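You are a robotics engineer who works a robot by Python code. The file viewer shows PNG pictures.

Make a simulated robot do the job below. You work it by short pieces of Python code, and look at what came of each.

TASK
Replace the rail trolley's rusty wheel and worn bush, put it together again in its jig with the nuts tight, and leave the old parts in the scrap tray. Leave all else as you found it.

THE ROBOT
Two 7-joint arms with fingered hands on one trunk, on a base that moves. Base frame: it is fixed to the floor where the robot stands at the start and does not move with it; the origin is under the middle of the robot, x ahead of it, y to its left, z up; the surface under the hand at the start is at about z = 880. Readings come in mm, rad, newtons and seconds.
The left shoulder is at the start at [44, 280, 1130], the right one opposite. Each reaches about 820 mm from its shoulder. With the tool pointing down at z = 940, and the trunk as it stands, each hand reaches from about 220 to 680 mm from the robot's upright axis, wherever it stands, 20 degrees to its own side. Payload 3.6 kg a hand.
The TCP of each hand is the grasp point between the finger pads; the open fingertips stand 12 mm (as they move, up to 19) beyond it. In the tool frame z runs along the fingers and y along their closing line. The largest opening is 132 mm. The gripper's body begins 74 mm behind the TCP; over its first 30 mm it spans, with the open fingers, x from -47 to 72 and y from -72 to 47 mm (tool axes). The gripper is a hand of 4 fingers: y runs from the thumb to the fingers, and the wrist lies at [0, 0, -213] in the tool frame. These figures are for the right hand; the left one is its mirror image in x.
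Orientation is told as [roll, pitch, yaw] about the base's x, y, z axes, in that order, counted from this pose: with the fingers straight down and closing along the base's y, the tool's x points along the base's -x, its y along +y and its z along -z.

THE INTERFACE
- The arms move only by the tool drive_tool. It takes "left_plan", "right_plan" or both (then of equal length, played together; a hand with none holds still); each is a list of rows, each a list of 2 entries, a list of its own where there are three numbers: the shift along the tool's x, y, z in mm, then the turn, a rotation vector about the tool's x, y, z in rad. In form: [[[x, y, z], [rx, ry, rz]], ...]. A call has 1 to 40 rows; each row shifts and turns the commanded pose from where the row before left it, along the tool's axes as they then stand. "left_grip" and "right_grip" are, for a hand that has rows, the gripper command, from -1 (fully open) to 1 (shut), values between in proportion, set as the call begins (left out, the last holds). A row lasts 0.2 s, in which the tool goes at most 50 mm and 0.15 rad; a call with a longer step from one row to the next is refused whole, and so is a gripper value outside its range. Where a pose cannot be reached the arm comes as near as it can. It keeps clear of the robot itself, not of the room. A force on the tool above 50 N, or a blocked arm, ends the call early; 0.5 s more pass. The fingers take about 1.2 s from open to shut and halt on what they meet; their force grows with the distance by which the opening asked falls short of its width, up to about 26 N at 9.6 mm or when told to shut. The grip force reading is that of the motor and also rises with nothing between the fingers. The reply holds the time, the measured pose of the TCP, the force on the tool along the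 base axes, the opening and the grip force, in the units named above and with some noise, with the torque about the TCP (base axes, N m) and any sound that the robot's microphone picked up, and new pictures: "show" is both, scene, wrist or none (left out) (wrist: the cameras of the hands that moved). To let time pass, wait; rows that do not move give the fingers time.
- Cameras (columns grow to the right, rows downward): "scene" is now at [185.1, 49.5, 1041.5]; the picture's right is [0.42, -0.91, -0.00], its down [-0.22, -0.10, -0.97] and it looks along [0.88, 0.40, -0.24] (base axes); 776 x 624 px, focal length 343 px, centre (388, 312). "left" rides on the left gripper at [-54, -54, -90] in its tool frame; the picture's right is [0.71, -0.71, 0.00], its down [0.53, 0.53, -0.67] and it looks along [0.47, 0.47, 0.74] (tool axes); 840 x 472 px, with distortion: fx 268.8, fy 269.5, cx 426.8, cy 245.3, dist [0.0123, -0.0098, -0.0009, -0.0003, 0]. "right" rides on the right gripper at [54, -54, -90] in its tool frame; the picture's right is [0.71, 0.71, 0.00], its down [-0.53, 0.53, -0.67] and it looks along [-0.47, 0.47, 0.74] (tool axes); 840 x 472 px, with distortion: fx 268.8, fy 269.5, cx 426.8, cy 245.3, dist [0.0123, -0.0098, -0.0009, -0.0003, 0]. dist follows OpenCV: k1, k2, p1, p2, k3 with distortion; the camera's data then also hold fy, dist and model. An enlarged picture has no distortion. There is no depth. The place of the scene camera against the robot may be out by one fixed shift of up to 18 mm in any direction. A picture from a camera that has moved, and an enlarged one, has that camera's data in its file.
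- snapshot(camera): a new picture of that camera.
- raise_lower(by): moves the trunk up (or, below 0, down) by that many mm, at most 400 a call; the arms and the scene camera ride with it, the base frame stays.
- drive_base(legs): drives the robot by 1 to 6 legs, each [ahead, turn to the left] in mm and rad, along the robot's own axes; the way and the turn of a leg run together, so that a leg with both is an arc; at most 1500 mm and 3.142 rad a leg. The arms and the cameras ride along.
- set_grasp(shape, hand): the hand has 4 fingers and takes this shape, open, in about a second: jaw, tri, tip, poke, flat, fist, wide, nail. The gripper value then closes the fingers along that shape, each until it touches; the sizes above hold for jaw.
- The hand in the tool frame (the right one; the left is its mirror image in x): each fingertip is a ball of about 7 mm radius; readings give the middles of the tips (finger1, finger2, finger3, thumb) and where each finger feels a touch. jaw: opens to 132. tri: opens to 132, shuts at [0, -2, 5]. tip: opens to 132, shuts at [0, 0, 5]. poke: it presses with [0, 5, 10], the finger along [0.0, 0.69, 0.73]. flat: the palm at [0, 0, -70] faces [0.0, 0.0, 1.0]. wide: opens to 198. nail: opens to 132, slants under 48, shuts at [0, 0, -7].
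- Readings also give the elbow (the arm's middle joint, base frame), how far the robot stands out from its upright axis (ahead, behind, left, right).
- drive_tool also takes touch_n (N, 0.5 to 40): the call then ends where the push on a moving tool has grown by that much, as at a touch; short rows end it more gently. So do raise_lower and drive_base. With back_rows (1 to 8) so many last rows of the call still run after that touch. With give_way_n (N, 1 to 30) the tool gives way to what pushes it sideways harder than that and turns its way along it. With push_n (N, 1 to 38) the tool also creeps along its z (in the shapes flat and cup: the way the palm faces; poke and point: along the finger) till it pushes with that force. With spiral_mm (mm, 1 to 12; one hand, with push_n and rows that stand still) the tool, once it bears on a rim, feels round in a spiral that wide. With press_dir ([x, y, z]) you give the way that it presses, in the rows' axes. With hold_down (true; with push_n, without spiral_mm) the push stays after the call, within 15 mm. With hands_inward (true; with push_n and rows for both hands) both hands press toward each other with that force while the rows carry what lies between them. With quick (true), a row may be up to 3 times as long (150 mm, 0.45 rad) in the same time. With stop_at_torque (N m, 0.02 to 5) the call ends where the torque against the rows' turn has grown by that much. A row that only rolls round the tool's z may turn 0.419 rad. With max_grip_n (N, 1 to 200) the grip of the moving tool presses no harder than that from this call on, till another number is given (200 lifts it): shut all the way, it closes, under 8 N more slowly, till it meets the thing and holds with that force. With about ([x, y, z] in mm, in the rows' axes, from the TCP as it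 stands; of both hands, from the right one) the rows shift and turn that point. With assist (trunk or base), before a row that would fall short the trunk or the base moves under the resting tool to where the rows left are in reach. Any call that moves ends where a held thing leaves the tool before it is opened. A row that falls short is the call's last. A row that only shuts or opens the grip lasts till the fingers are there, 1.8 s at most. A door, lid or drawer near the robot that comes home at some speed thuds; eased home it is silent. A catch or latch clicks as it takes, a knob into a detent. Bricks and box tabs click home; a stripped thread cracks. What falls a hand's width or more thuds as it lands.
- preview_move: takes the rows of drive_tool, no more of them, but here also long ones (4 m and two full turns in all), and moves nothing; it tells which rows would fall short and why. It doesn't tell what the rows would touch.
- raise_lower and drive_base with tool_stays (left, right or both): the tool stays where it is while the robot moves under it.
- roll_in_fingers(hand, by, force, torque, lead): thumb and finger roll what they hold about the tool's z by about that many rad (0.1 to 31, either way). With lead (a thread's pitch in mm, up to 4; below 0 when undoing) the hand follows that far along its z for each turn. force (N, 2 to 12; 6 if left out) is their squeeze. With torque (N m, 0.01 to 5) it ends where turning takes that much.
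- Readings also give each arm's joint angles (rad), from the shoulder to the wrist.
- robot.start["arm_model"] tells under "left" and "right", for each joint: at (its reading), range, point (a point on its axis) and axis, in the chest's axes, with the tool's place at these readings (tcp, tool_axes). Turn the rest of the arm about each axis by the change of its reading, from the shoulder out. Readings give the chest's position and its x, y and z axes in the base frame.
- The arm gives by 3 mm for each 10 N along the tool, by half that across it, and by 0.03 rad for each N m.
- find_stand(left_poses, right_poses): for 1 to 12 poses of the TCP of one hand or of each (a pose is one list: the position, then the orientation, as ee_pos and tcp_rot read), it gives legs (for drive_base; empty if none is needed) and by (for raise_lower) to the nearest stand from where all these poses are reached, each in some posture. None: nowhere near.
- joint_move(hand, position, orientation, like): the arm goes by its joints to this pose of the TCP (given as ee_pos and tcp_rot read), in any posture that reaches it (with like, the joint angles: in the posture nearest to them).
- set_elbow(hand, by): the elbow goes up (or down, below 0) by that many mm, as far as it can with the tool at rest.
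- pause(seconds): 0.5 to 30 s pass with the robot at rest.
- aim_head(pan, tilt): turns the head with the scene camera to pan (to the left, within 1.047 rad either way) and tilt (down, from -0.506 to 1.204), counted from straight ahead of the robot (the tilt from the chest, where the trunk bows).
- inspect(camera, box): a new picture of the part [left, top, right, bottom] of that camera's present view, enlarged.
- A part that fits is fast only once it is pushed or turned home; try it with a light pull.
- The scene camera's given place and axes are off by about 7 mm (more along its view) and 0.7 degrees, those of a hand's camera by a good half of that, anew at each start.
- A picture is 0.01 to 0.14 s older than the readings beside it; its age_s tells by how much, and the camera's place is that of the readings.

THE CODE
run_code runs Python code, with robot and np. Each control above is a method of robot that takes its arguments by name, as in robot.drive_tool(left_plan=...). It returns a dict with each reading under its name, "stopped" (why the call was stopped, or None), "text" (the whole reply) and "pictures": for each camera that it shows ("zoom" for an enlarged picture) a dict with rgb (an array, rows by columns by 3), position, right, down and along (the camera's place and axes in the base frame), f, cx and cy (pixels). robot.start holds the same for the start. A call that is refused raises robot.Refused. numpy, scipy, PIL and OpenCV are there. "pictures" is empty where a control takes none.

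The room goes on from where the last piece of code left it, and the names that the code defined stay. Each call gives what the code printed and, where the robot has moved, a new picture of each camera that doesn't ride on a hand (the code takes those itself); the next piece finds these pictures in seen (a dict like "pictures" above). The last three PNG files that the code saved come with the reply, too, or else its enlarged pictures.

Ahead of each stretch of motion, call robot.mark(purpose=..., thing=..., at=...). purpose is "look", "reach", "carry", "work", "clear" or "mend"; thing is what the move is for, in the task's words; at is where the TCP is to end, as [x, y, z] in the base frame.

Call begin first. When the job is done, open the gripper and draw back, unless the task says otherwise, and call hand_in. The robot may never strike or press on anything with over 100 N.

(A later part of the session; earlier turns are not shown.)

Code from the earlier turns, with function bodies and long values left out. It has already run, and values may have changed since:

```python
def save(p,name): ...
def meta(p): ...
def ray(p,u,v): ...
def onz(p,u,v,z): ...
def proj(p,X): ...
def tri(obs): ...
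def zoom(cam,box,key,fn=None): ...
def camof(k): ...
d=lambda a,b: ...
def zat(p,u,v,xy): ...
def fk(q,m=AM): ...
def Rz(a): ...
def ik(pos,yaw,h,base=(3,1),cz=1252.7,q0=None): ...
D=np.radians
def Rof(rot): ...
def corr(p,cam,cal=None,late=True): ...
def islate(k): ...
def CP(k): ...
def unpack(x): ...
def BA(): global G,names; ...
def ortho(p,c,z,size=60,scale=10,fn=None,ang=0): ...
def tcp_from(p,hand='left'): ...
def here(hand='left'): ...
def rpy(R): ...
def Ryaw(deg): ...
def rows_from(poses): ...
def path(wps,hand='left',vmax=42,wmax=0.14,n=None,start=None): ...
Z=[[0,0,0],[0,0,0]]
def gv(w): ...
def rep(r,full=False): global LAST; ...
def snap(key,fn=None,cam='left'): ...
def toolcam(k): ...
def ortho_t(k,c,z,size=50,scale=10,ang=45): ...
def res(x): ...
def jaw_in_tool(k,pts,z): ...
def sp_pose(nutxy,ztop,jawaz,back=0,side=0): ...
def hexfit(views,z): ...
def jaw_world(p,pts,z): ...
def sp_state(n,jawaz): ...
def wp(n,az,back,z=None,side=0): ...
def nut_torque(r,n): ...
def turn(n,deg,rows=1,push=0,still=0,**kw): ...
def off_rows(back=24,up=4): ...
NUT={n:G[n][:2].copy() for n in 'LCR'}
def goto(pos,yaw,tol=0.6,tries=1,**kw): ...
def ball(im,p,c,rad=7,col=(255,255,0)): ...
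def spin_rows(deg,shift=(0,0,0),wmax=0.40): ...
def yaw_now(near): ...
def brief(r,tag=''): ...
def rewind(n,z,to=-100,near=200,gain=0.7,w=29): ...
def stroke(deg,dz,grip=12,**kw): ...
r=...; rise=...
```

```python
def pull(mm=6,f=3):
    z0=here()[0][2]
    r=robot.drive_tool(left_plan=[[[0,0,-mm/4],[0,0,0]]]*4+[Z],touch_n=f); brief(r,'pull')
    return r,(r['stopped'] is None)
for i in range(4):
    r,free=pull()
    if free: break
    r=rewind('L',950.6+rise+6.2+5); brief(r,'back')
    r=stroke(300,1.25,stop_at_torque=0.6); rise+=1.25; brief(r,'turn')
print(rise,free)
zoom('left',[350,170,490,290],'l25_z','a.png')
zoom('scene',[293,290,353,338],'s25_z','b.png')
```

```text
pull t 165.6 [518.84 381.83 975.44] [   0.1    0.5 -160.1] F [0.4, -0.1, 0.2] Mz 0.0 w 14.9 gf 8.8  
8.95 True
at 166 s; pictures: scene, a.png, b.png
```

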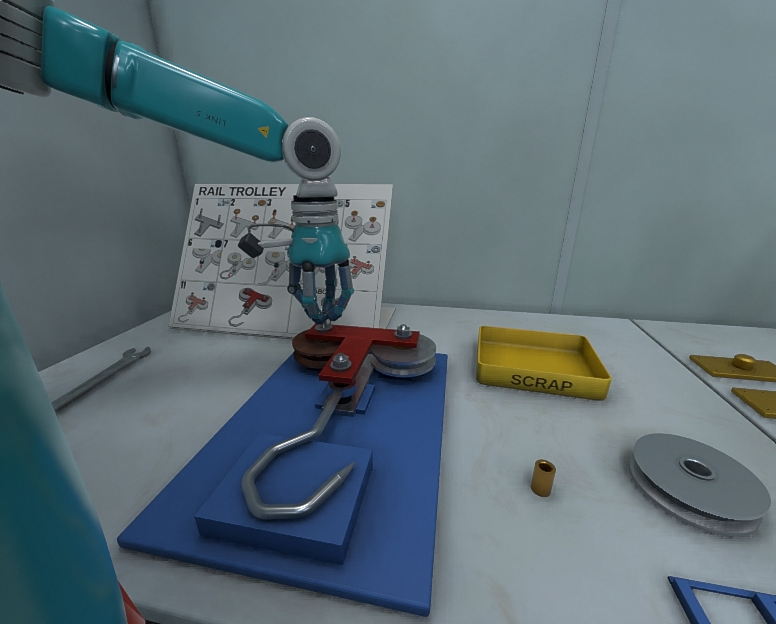

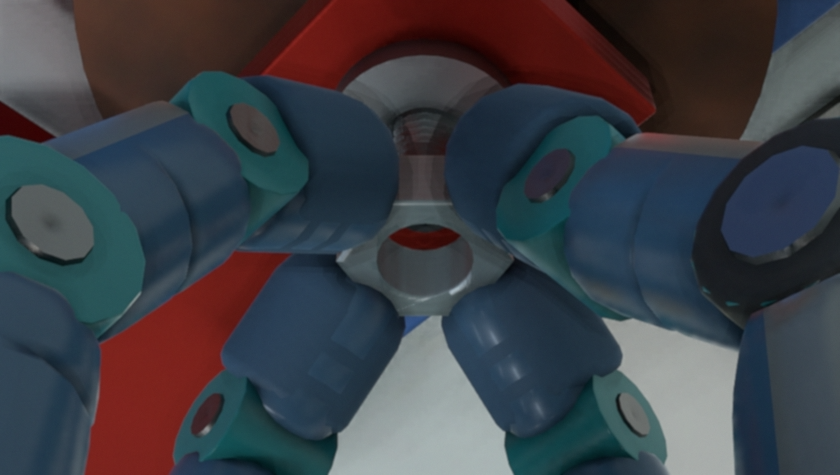

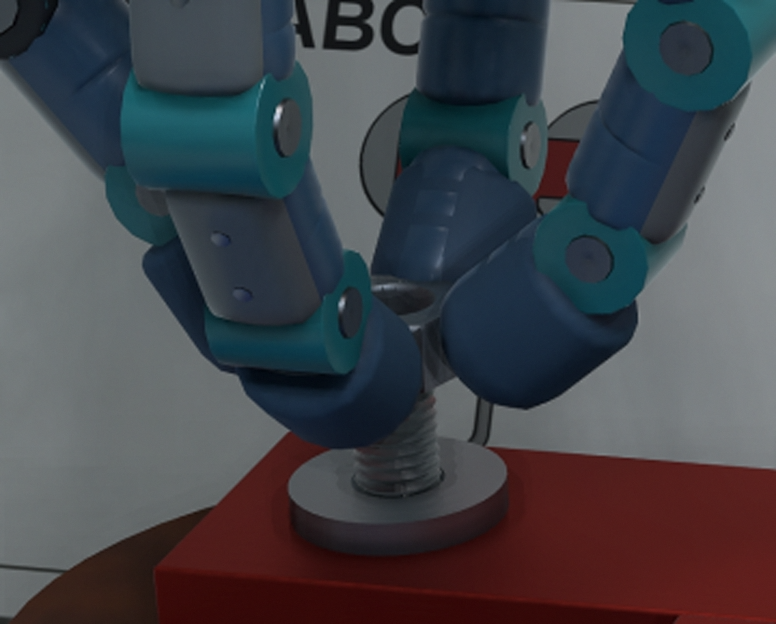

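```python
TA=D(21.7)
def nt(n,t_): return np.array([n*np.cos(TA)-t_*np.sin(TA),n*np.sin(TA)+t_*np.cos(TA)])
def tn(xy): return np.array([xy[0]*np.cos(TA)+xy[1]*np.sin(TA),-xy[0]*np.sin(TA)+xy[1]*np.cos(TA)])
PARK={'L':nt(525,-62),'C':nt(525,-108),'R':nt(525,-154)}; print(PARK)
NUT['L']=np.array([519.0,381.7])
def touch_down(xy,zlow,yaw,f=2.0,step=1.6):
    z=here()[0][2]; n=max(3,int(np.ceil((z-zlow)/step)))
    r=robot.drive_tool(left_plan=path([([xy[0],xy[1],zlow],yaw)],n=n),touch_n=f); brief(r,'touch'); return r
robot.mark(purpose='carry',thing='left nut',at=[*PARK['L'],892])
t,R=here(); q=PARK['L']
r=robot.drive_tool(left_plan=path([([t[0],t[1]-3,992],192),([q[0],q[1]+25,975],85),([q[0],q[1],899],67)],wmax=0.145)); brief(r)
r=touch_down(q,888,67)
zoom('left',[350,170,490,290],'l26_z','a.png')
u,v=proj(CP('s24_z') if False else corr(seen['scene'],'scene'),[*q,885]); zoom('scene',[u-40,v-40,u+40,v+24],'s26_z','b.png')
```

```text
{'L': array([510.72, 136.51]), 'C': array([527.73,  93.77]), 'R': array([544.74,  51.03])}
 t 169.9 [511.63 136.9  898.15] [ 0.5 -0.  67.3] F [0.7, 0.0, -0.8] Mz 0.01 w 14.5 gf 8.3  
touch t 171.4 [510.24 135.95 894.09] [ 0.2  0.5 67.2] F [0.2, -0.9, 2.2] Mz -0.01 w 14.5 gf 9.1 stopped in row 5 (left hand): the force on the tool changed by as much as was asked; the commanded pose now lies on the row's line, as far along as the tool got
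at 171 s; pictures: scene, a.png, b.png
```

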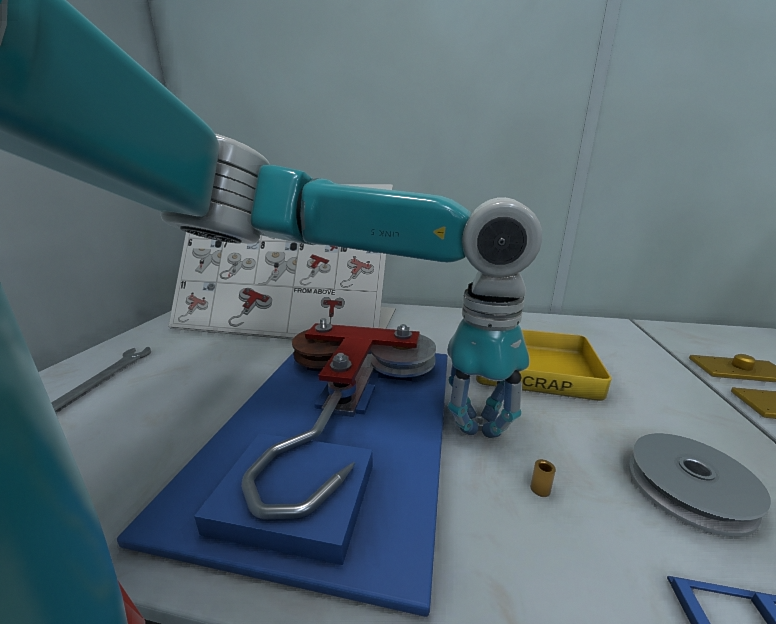

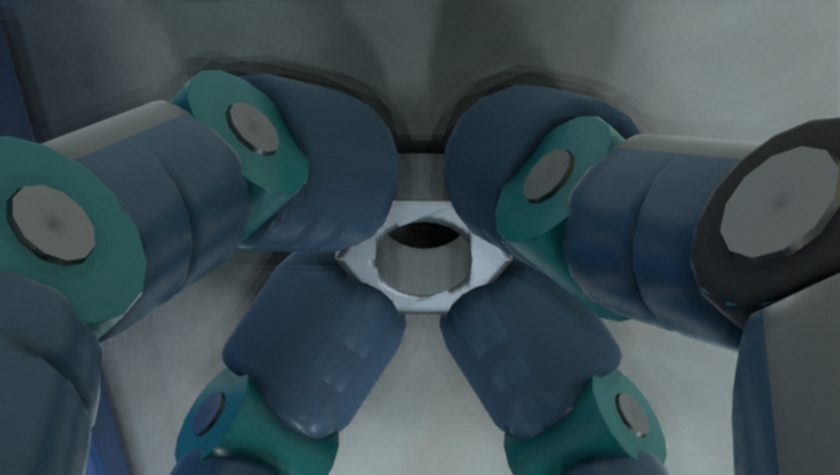

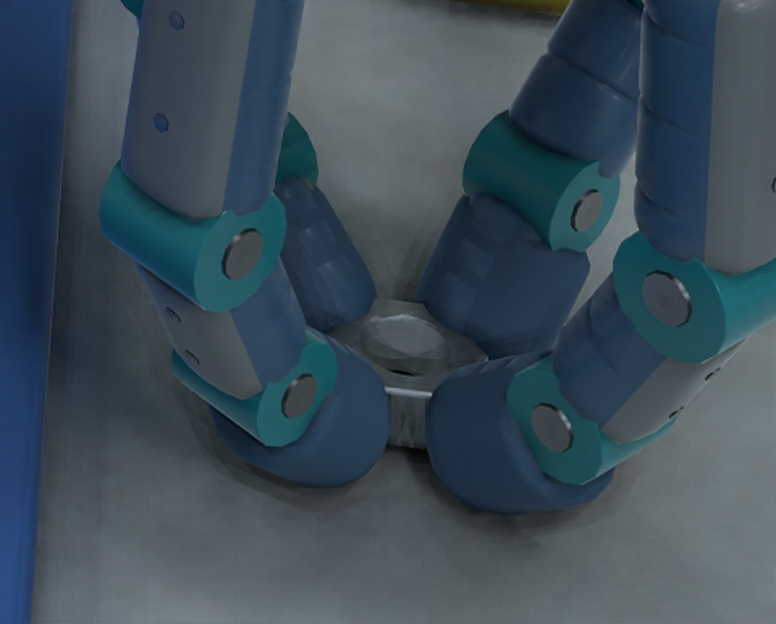

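```python
robot.mark(purpose='clear',thing='left nut',at=[*PARK['L'],925])
r=robot.drive_tool(left_plan=[Z,[[0,0,-5],[0,0,0]],[[0,0,-12],[0,0,0]]],left_grip=gv(31)); brief(r)
zoom('left',[350,140,490,260],'l27_z','a.png')
robot.mark(purpose='reach',thing='right nut',at=[*NUT['R'],964])
q=NUT['R']+[0.2,-0.5]; NUT['R']=q
t,R=here()
r=robot.drive_tool(left_plan=path([([t[0]+3,t[1]+5,950],45),([545,220,995],-40),([q[0],q[1],982],-100)],wmax=0.145)+[Z]); brief(r)
zoom('left',[350,150,490,270],'l28_z','b.png')
zoom('scene',[373,300,433,348],'s28_z','c.png')
```

```text
t 173.3 [510.87 137.35 909.17] [ 0.2  0.3 67.2] F [-1.1, -0.4, 1.1] Mz 0.03 w 32.0 gf 0.2  
 t 178.7 [561.7  266.65 981.02] [   0.     0.  -100.1] F [-0.2, 0.5, -0.1] Mz -0.01 w 31.9 gf 0.0
at 179 s; pictures: scene, a.png, b.png, c.png
```

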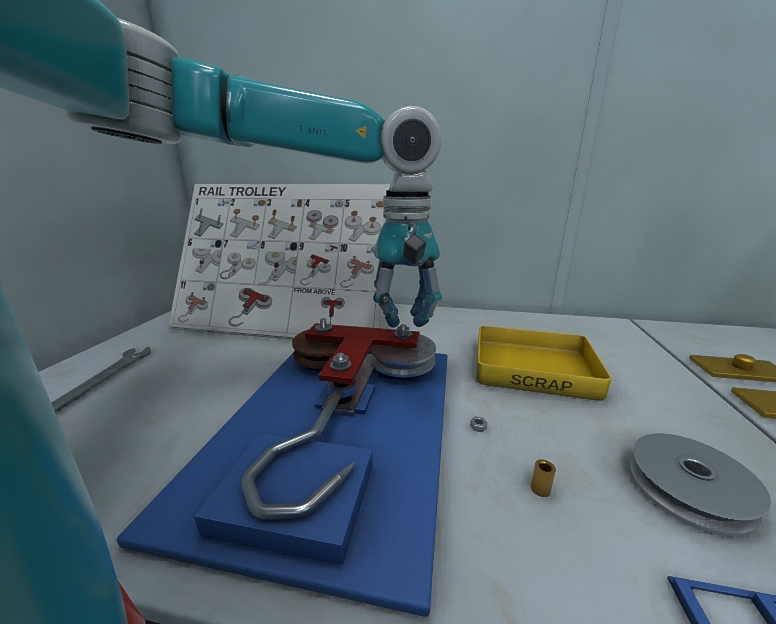

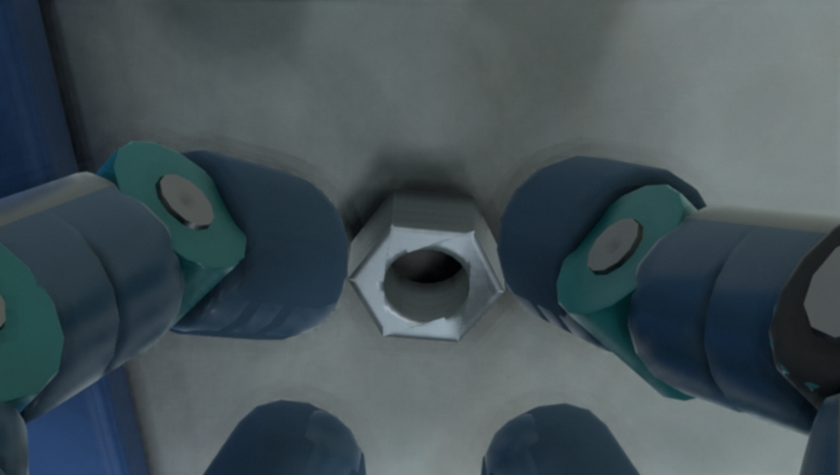

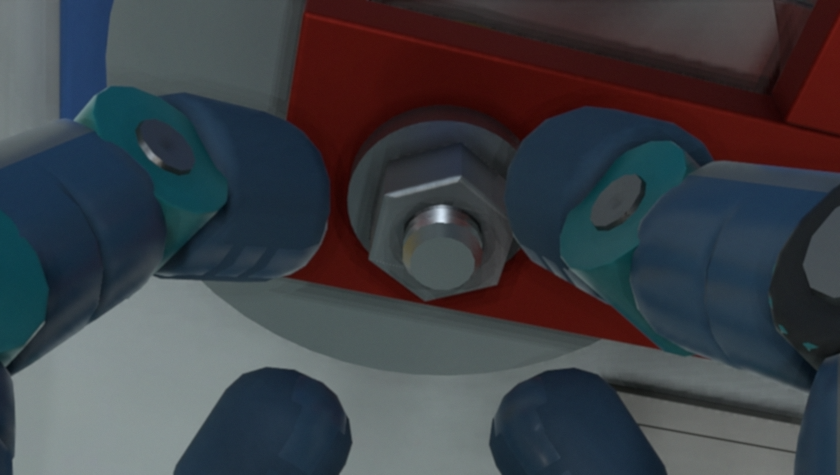

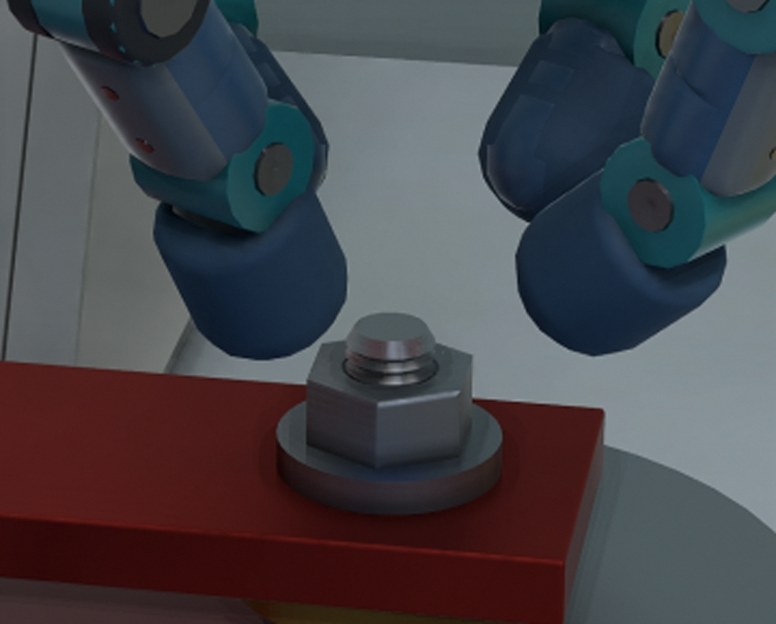

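```python
PARKED={'L':onz(CP('l27_z'),427,283,888.5)}; print(PARKED)
X=onz(CP('l28_z'),441,264,963.7); print(X, tri([(CP('l28_z'),441,264),(CP('s28_z'),389,326)]))
NUT['R']=X[:2]
robot.mark(purpose='work',thing='unscrew the right nut',at=[*NUT['R'],972])
r=robot.drive_tool(left_plan=path([([*NUT['R'],964.3],-83.3)],vmax=10)+[Z]); brief(r)
r=stroke(278.3,1.16,stop_at_torque=0.6); rise=1.16; brief(r,'turn'); print(r['left_fingertips'],r.get('left_touch'))
zoom('left',[350,170,490,290],'l29_z','a.png')
zoom('scene',[373,300,433,348],'s29_z','b.png')
```

```text
{'L': array([510.82, 136.66, 888.5 ])}
[561.1  269.04 963.7 ] (array([560.  , 268.74, 965.28]), [0.4, 0.4])
 t 180.0 [562.96 270.73 965.86] [  0.1   0.2 -83.5] F [-0.4, 0.3, -0.4] Mz 0.03 w 31.9 gf 0.2  
turn t 184.1 [561.63 269.86 969.74] [  -0.2    0.3 -164.9] F [0.5, 1.9, 4.9] Mz -0.01 w 11.7 gf 11.9  
[[-11.5, -0.2, 4.0], [0.2, 11.0, 5.0], [9.8, 0.1, 4.2], [-0.4, -9.6, 4.3]] [[-9.0, 3.0, 11.4], [-0.7, 9.5, 10.9], [8.8, -4.0, 11.4], [1.3, -9.3, 11.0]]
at 184 s; pictures: scene, a.png, b.png
```

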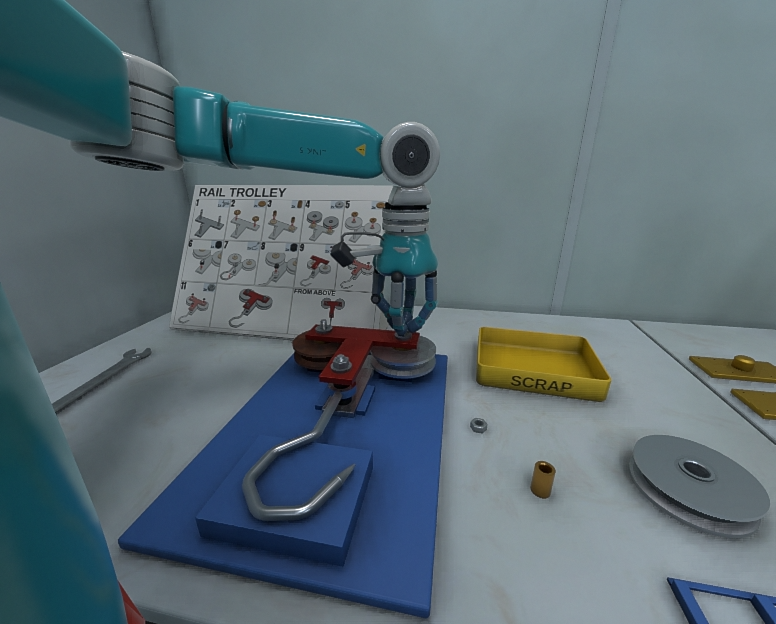

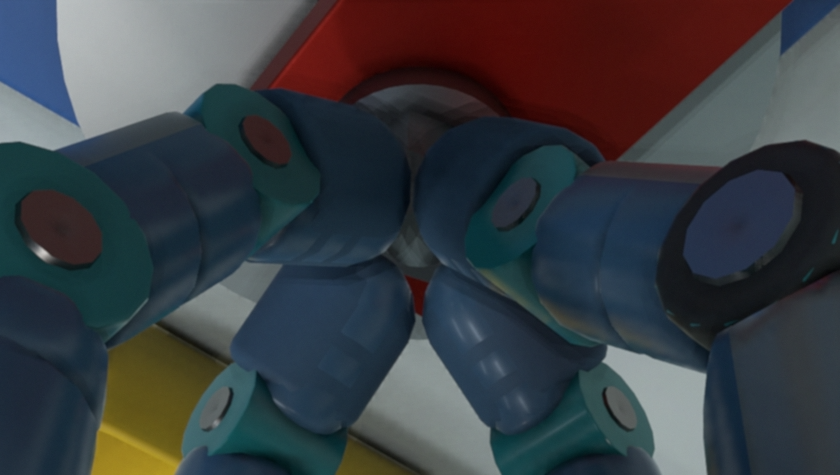

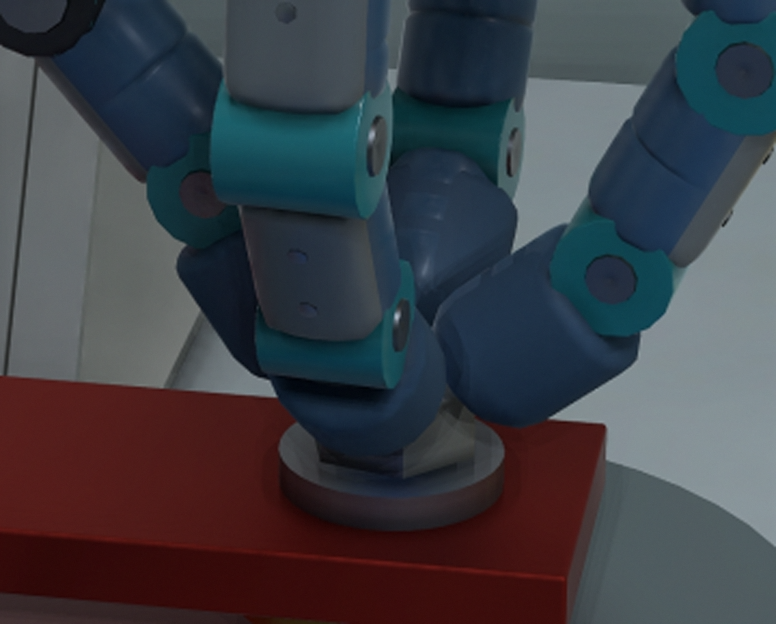

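```python
robot.mark(purpose='mend',thing='grip the right nut lower',at=[*NUT['R'],961.3])
NUT['R']=np.array([561.4,269.4])
r=rewind('R',961.5,to=-100,near=195,gain=1.0,w=30); brief(r,'back')
zoom('left',[350,170,490,290],'l30_z','a.png')
zoom('scene',[373,300,433,348],'s30_z','b.png')
```

```text
back t 189.0 [562.03 269.16 958.92] [   0.1    0.1 -100.5] F [0.4, 0.4, -0.5] Mz 0.01 w 29.7 gf 0.0
at 189 s; pictures: scene, a.png, b.png
```

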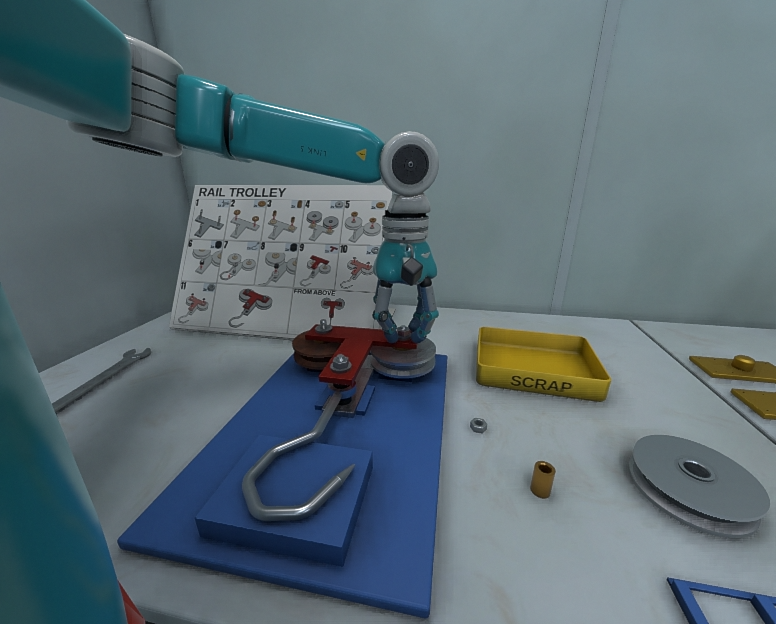

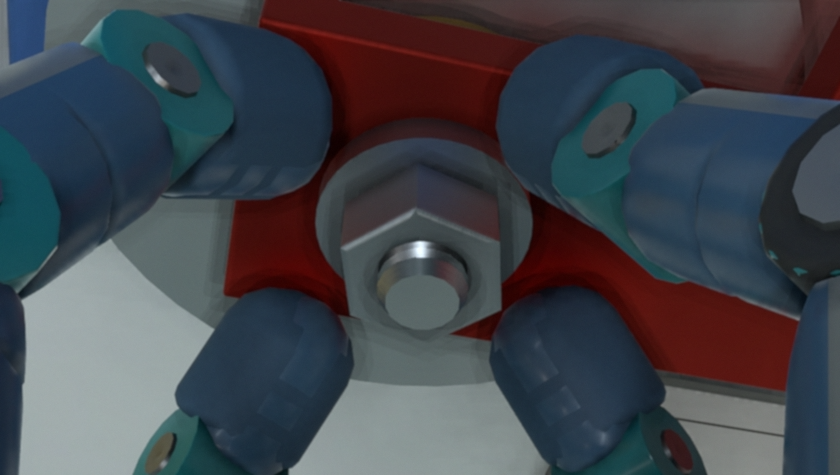

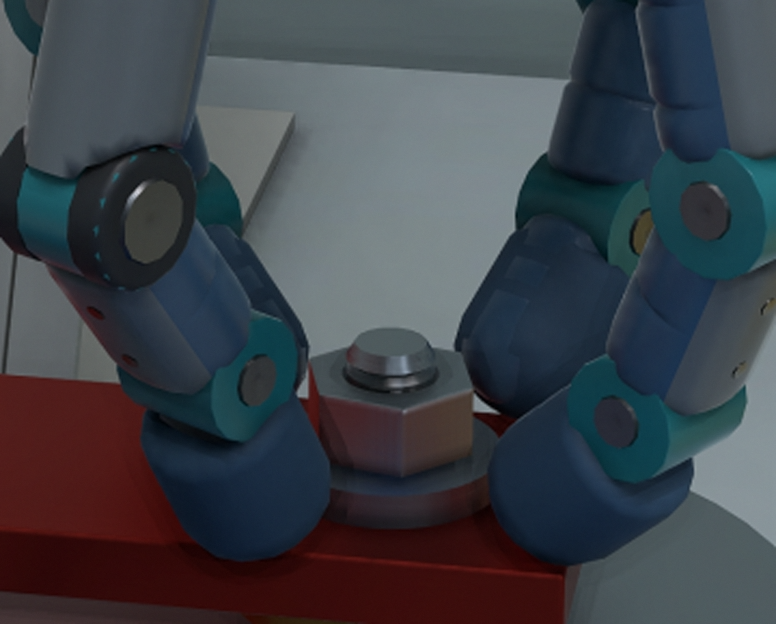

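```python
robot.mark(purpose='work',thing='unscrew the right nut',at=[*NUT['R'],970])
X=onz(CP('l30_z'),421,301,963.7); print(X)
rise=1.1
r=robot.drive_tool(left_plan=[[[0,0,-3.0],[0,0,0]]]+[Z]+spin_rows(0.01)[:0],left_grip=1,max_grip_n=14) if False else None
r=robot.drive_tool(left_plan=[[[0,0,-3.0],[0,0,0]]]); brief(r)
r=stroke(295,1.23,grip=14,stop_at_torque=0.6); rise+=1.23; brief(r,'turn'); print(r['left_fingertips'],r.get('left_touch'))
def tz(r):
    T=[x for x in (r.get('left_touch') or []) if isinstance(x,list)]
    return (len(T),round(float(np.mean([x[2] for x in T])),1)) if T else (0,None)
for i in range(4):
    if r['stopped'] or tz(r)[1]>8.5: break
    r=rewind('R',950.6+rise+5.3+5,to=-105,near=195); brief(r,'back')
    r=stroke(300,1.25,grip=12,stop_at_torque=0.6); rise+=1.25; brief(r,'turn'); print('   touch',tz(r),'rise',rise)
zoom('left',[350,170,490,290],'l31_z','a.png')
zoom('scene',[373,295,433,343],'s31_z','b.png')
```

```text
[561.79 269.18 963.7 ]
 t 189.6 [562.36 269.7  962.85] [  -0.     0.1 -100.3] F [-0.2, -0.1, 0.3] Mz 0.01 w 29.7 gf 0.1  
turn t 193.7 [562.56 271.23 963.88] [  -0.5    0.4 -164.9] F [0.0, 3.5, -0.1] Mz 0.0 w 12.3 gf 13.9  
[[-12.8, 0.6, 6.0], [-0.5, 12.7, 5.9], [12.9, 0.1, 5.6], [0.0, -12.1, 5.0]] [[-8.7, 1.2, 5.7], [-0.6, 8.8, 5.1], [9.0, -0.7, 5.2], [1.0, -9.6, 5.3]]
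back t 198.2 [563.56 268.95 963.64] [   0.2    0.3 -105.4] F [-0.9, -0.1, -0.6] Mz 0.0 w 31.0 gf 0.1  
turn t 202.4 [560.26 270.11 963.72] [  -0.2    0.  -165.1] F [-2.3, 2.8, -0.1] Mz 0.0 w 15.4 gf 11.9  
   touch (4, 4.5) rise 3.58
back t 206.9 [561.93 268.32 965.13] [   0.     0.2 -105.2] F [0.1, 0.6, -0.4] Mz 0.01 w 30.1 gf 0.1  
turn t 211.3 [561.01 269.42 965.36] [  -0.2    0.4 -164.8] F [0.1, 2.3, -0.8] Mz -0.03 w 14.3 gf 12.0  
   touch (4, 5.1) rise 4.83
back t 215.7 [562.97 269.71 966.45] [   0.     0.2 -105.4] F [0.7, 0.8, -0.1] Mz 0.01 w 28.9 gf 0.0  
turn t 219.8 [561.34 269.64 968.7 ] [  -0.1    0.2 -165.1] F [-0.5, 1.6, 0.6] Mz -0.03 w 12.4 gf 11.8  
   touch (4, 4.7) rise 6.08
back t 224.3 [563.91 270.44 966.4 ] [   0.1   -0.1 -105.5] F [-0.6, 0.1, -0.1] Mz -0.03 w 29.8 gf 0.2  
turn t 228.3 [562.21 268.95 966.37] [  -0.4    0.  -164.9] F [-0.8, 2.6, -0.2] Mz -0.02 w 12.5 gf 12.5  
   touch (4, 5.1) rise 7.33
at 228 s; pictures: scene, a.png, b.png
```

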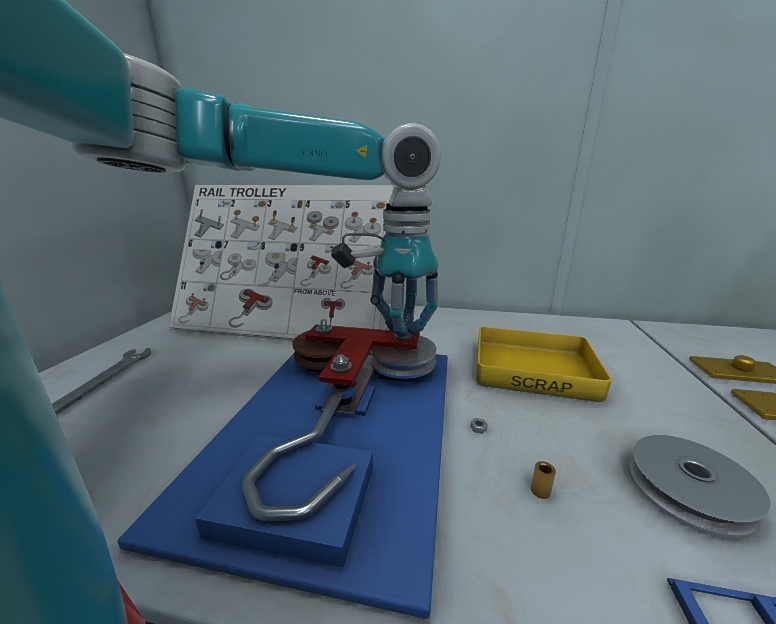

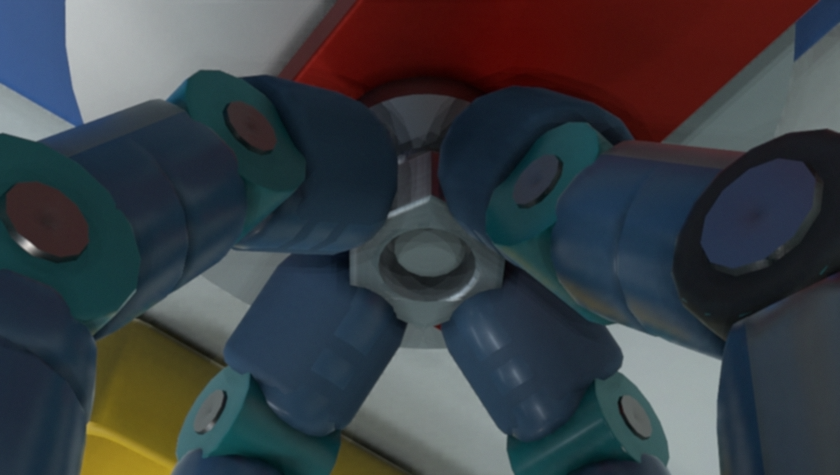

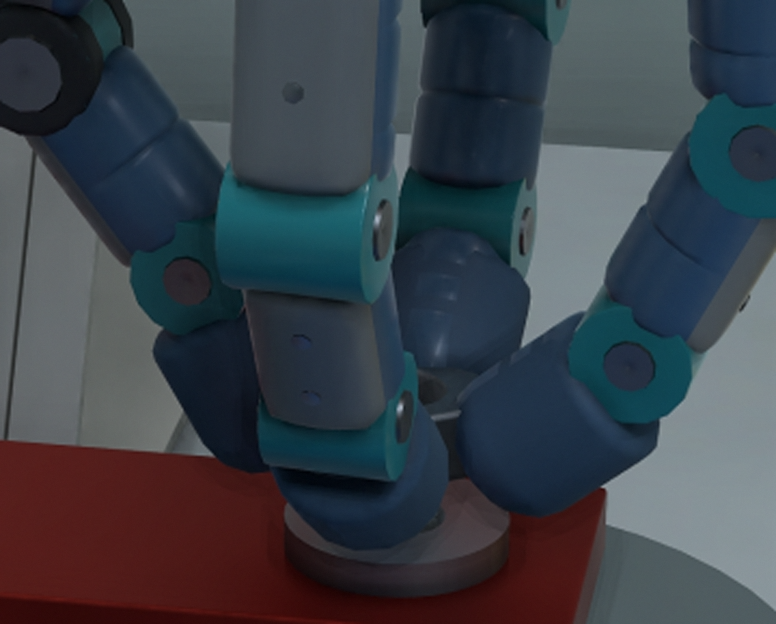

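```python
NUT['R']=np.array([561.7,269.7])
r=rewind('R',969.6,to=-105,near=195); brief(r,'back')
r=stroke(300,1.25,grip=12,stop_at_torque=0.6); rise+=1.25; brief(r,'turn'); print('   touch',tz(r),'rise',rise)
r,free=pull(8); print(free,tz(r))
zoom('left',[350,170,490,290],'l32_z','a.png')
zoom('scene',[373,295,433,343],'s32_z','b.png')
```

```text
back t 232.7 [563.11 268.31 969.61] [   0.2   -0.1 -105.3] F [-0.1, -0.5, 0.6] Mz 0.0 w 29.0 gf 0.1  
turn t 237.2 [562.13 268.32 973.7 ] [  -0.2    0.1 -165.5] F [-2.7, 0.1, 3.3] Mz 0.01 w 13.3 gf 11.8  
   touch (4, 10.6) rise 8.58
pull t 238.3 [564.11 269.08 979.94] [  -0.1    0.3 -165.3] F [-1.1, -0.2, -0.4] Mz 0.01 w 13.3 gf 12.2  
True (4, 11.0)
at 238 s; pictures: scene, a.png, b.png
```

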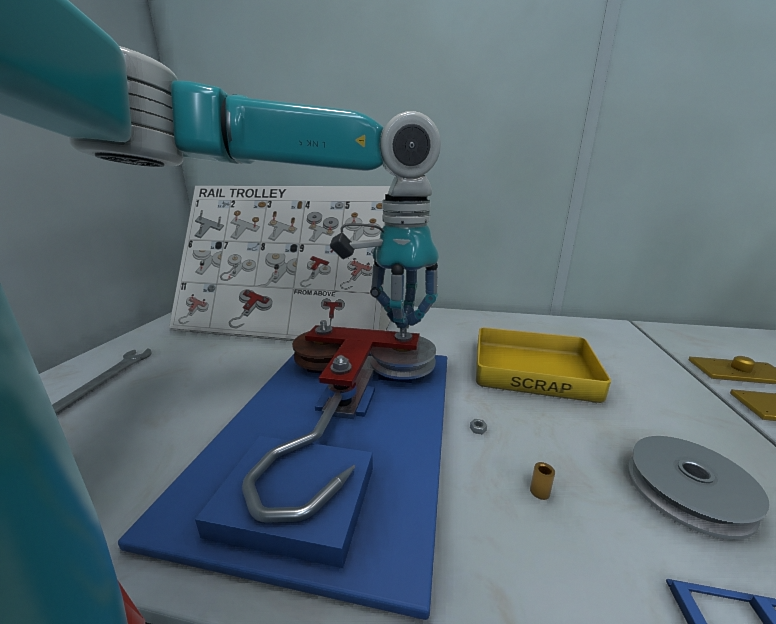

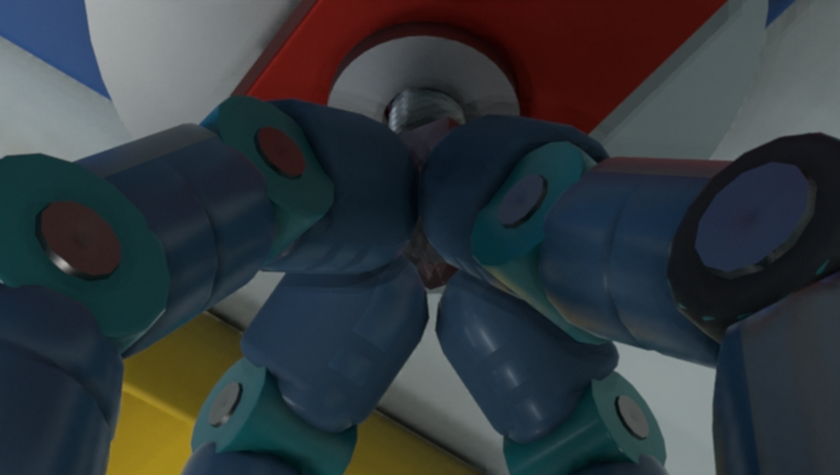

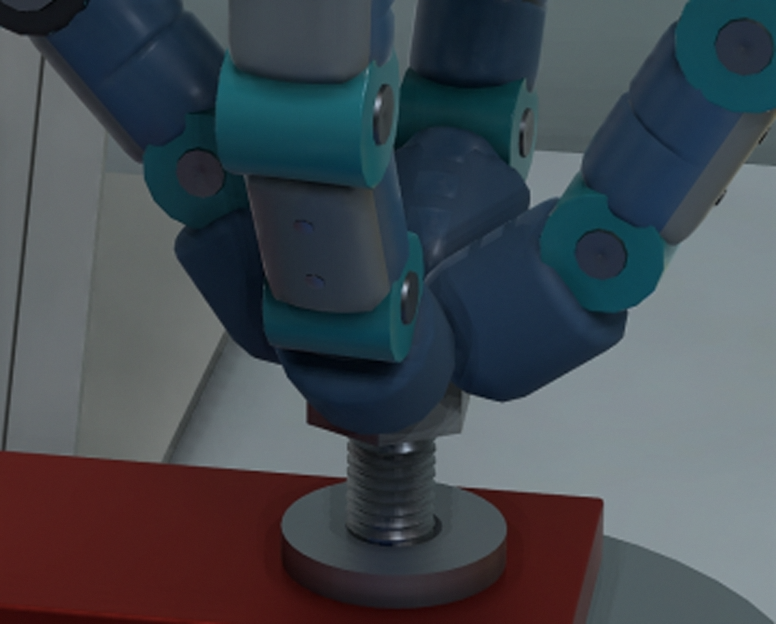

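```python
PARK={'L':nt(525,-62),'R':nt(525,-108),'C':nt(525,-154)}
q=PARK['R']; t,R=here()
robot.mark(purpose='carry',thing='right nut',at=[*q,897])
r=robot.drive_tool(left_plan=path([([t[0],t[1]-2,996],188),([q[0]+3,q[1]+25,975],85),([q[0],q[1],905],67)],wmax=0.145)); brief(r); print(tz(r))
r=touch_down(q,890,67)
zoom('left',[350,170,490,290],'l33_z','a.png')
u,v=proj(corr(seen['scene'],'scene'),[*q,885]); zoom('scene',[u-40,v-40,u+40,v+24],'s33_z','b.png')
```

```text
t 242.4 [524.18  93.95 905.88] [ 0.  -0.  66.8] F [0.1, 0.3, -0.8] Mz -0.01 w 13.3 gf 12.1  
(4, 11.1)
touch t 244.2 [527.72  92.95 896.72] [-0.1  0.1 66.9] F [-0.7, -0.5, 2.7] Mz 0.02 w 13.3 gf 12.3 stopped in row 7 (left hand): the force on the tool changed by as much as was asked; the commanded pose now lies on the row's line, as far along as the tool got
at 244 s; pictures: scene, a.png, b.png
```

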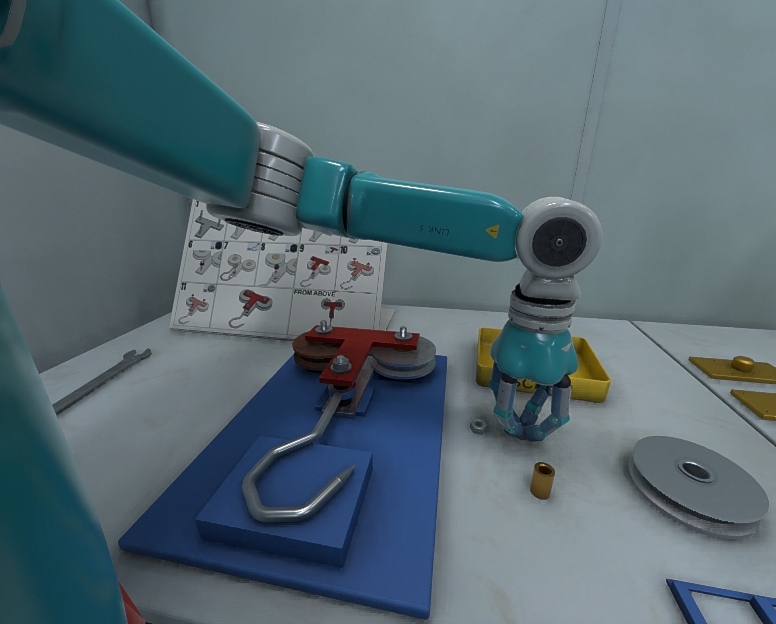

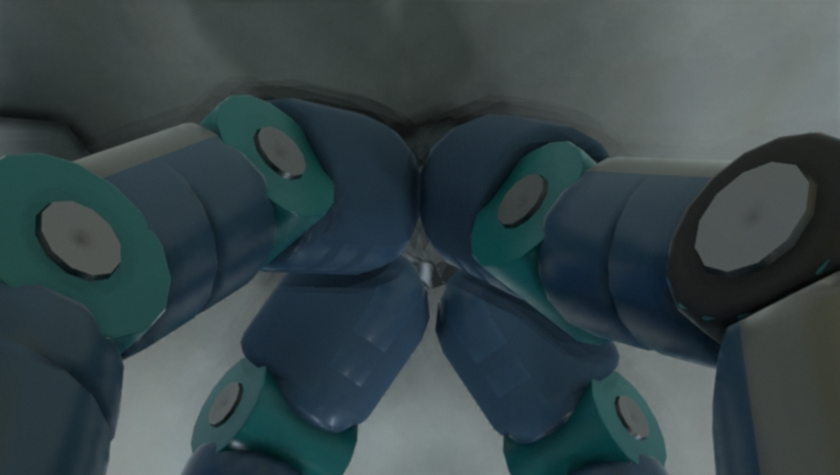

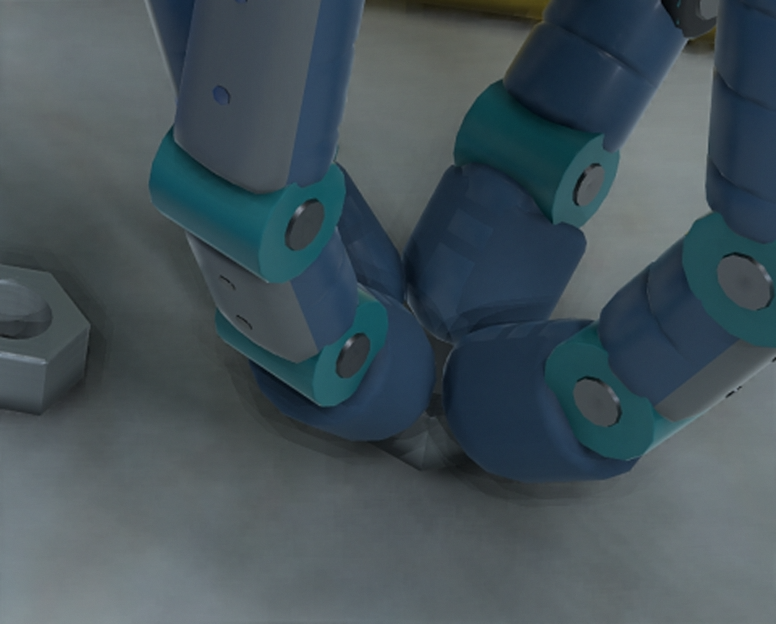

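```python
robot.mark(purpose='clear',thing='right nut',at=[*PARK['R'],915])
r=robot.drive_tool(left_plan=[Z,[[0,0,-5],[0,0,0]],[[0,0,-12],[0,0,0]]],left_grip=gv(31)); brief(r)
zoom('left',[350,140,490,260],'l34_z','a.png')
q=NUT['C']=np.array([447.2,289.3])
robot.mark(purpose='reach',thing='middle nut',at=[*q,962])
t,R=here()
r=robot.drive_tool(left_plan=path([([t[0]-3,t[1]+5,950],45),([470,230,995],-45),([q[0],q[1],980],-108)],wmax=0.145)+[Z]); brief(r)
zoom('left',[350,150,490,270],'l35_z','b.png')
```

```text
t 245.9 [526.65  92.27 914.27] [-0.  -0.1 66.9] F [-0.2, 0.3, -0.4] Mz 0.02 w 30.8 gf 0.1  
 t 251.2 [446.35 289.28 979.17] [  -0.2   -0.1 -108. ] F [1.0, -0.2, -0.2] Mz 0.0 w 30.8 gf 0.1
at 251 s; pictures: scene, a.png, b.png
```

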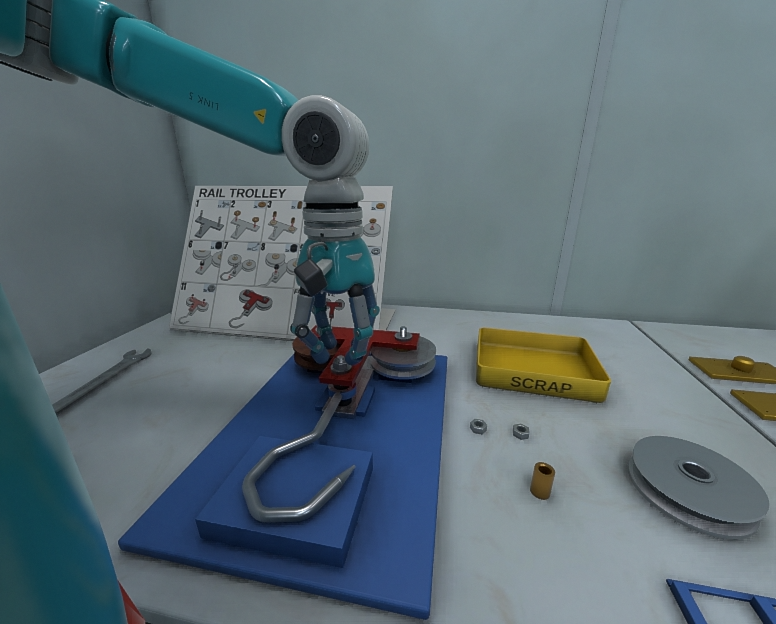

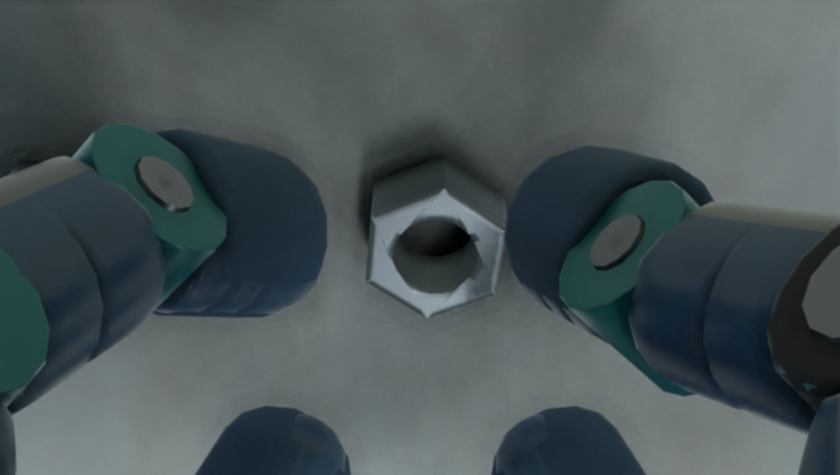

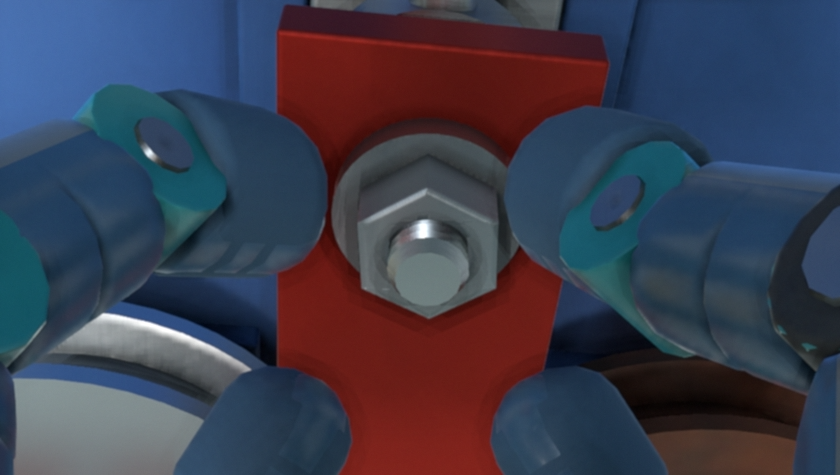

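```python
PARKED['R']=onz(CP('l34_z'),436,254,888.5)
X=onz(CP('l35_z'),428,279,963.7); print(X); NUT['C']=X[:2]
def settle(pos,yaw,tolz=0.9,tolxy=1.2,vmax=12):
    r=robot.drive_tool(left_plan=path([(pos,yaw)],vmax=vmax)+[Z]); t,R=here(); e=np.array(pos)-t
    if abs(e[2])>tolz or np.linalg.norm(e[:2])>tolxy:
        r=robot.drive_tool(left_plan=[[(R.T@e).tolist(),[0,0,0]],Z])
    brief(r,'at'); return r
robot.mark(purpose='work',thing='unscrew the middle nut',at=[*NUT['C'],969])
r=settle([*NUT['C'],961.6],-108)
r=stroke(300,1.25,grip=13,stop_at_torque=0.6); rise=1.28; brief(r,'turn'); print('   touch',tz(r))
for i in range(6):
    if r['stopped'] or tz(r)[1]>8.5: break
    r=rewind('C',max(962,950.6+rise+4.6+5),to=-108,near=192); brief(r,'back')
    r=stroke(300,1.25,grip=12,stop_at_torque=0.6); rise+=1.25; brief(r,'turn'); print('   touch',tz(r),'rise',rise)
if rise>8.5: r,free=pull(8); print(free,tz(r))
zoom('left',[350,170,490,290],'l36_z','a.png')
zoom('scene',[305,325,375,381],'s36_z','b.png')
```

```text
[447.5  290.71 963.7 ]
at t 253.0 [446.77 289.53 963.14] [   0.1   -0.  -107.9] F [-0.2, 1.0, -0.7] Mz 0.03 w 30.8 gf 0.0  
turn t 257.3 [447.6  289.83 970.02] [   0.3    0.7 -167.7] F [0.2, -0.1, 13.2] Mz -0.02 w 11.1 gf 5.0  
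   touch (1, 7.9)
back t 262.5 [446.18 289.3  959.84] [   0.2   -0.1 -108.3] F [-0.5, 0.4, 0.8] Mz 0.0 w 29.7 gf 0.0  
turn t 266.6 [444.64 291.4  971.92] [  -0.3    0.6 -167.9] F [-7.6, 4.0, 28.0] Mz -0.01 w 0.0 gf 5.0  
   touch (1, 9.9) rise 2.5300000000000002
at 267 s; pictures: scene, a.png, b.png
```

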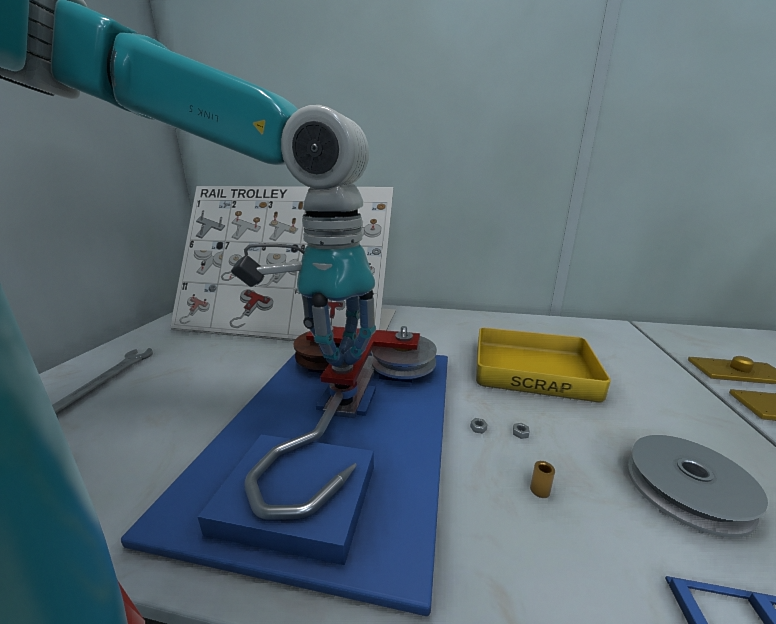

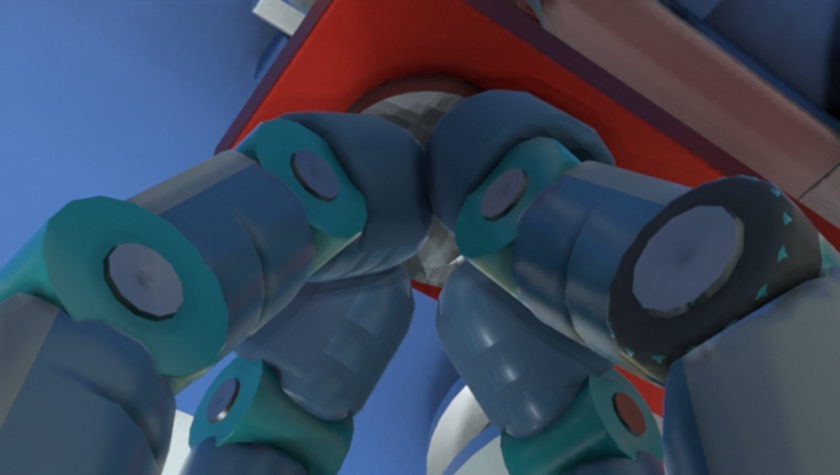

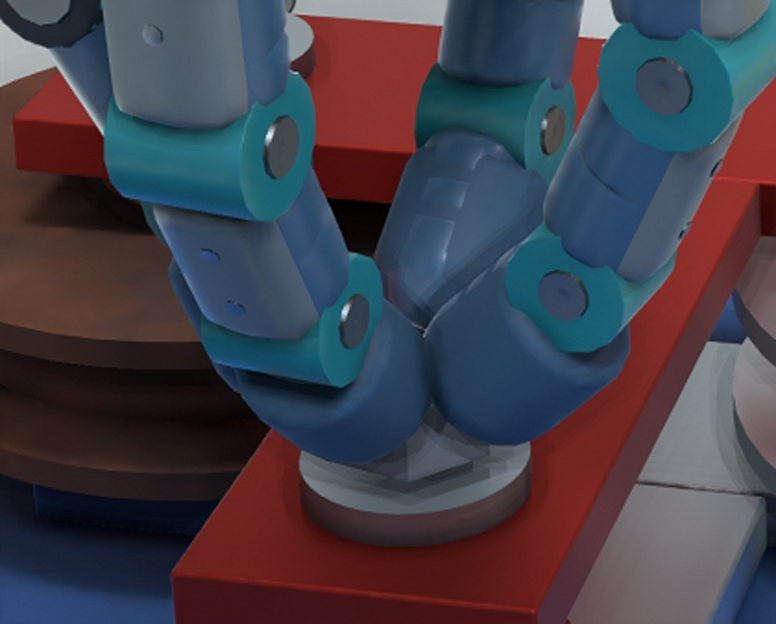

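```python
robot.mark(purpose='mend',thing='grip the middle nut anew',at=[*NUT['C'],963])
r=robot.drive_tool(left_plan=[[[0,0,-2],[0,0,0]],Z,Z],left_grip=gv(30)); rep(r)
zoom('left',[350,170,490,290],'l37_z','a.png')
zoom('scene',[305,335,375,391],'s37_z','b.png')
```

```text
t 267.6 stop: None | tcp [445.92 290.69 962.23] rpy [  -0.2     0.12 -168.06] | F [0.5, -0.2, 0.7] M [0.0, -0.04, 0.01] w 31.3 gf 0.0
    left_mean force: [-1.45, -0.28, 6.13]
    left_fingertips: [[-21.5, -0.6, 4.8], [0.2, 22.5, 4.6], [22.5, -0.3, 4.8], [0.0, -22.0, 5.2]]
    left_joint angles: [0.586, 1.649, -0.929, 2.231, -1.717, 1.21, 2.944]
    left joints allow a turn about the tool's z of: [5.934, 0.0]
at 268 s; pictures: scene, a.png, b.png
```

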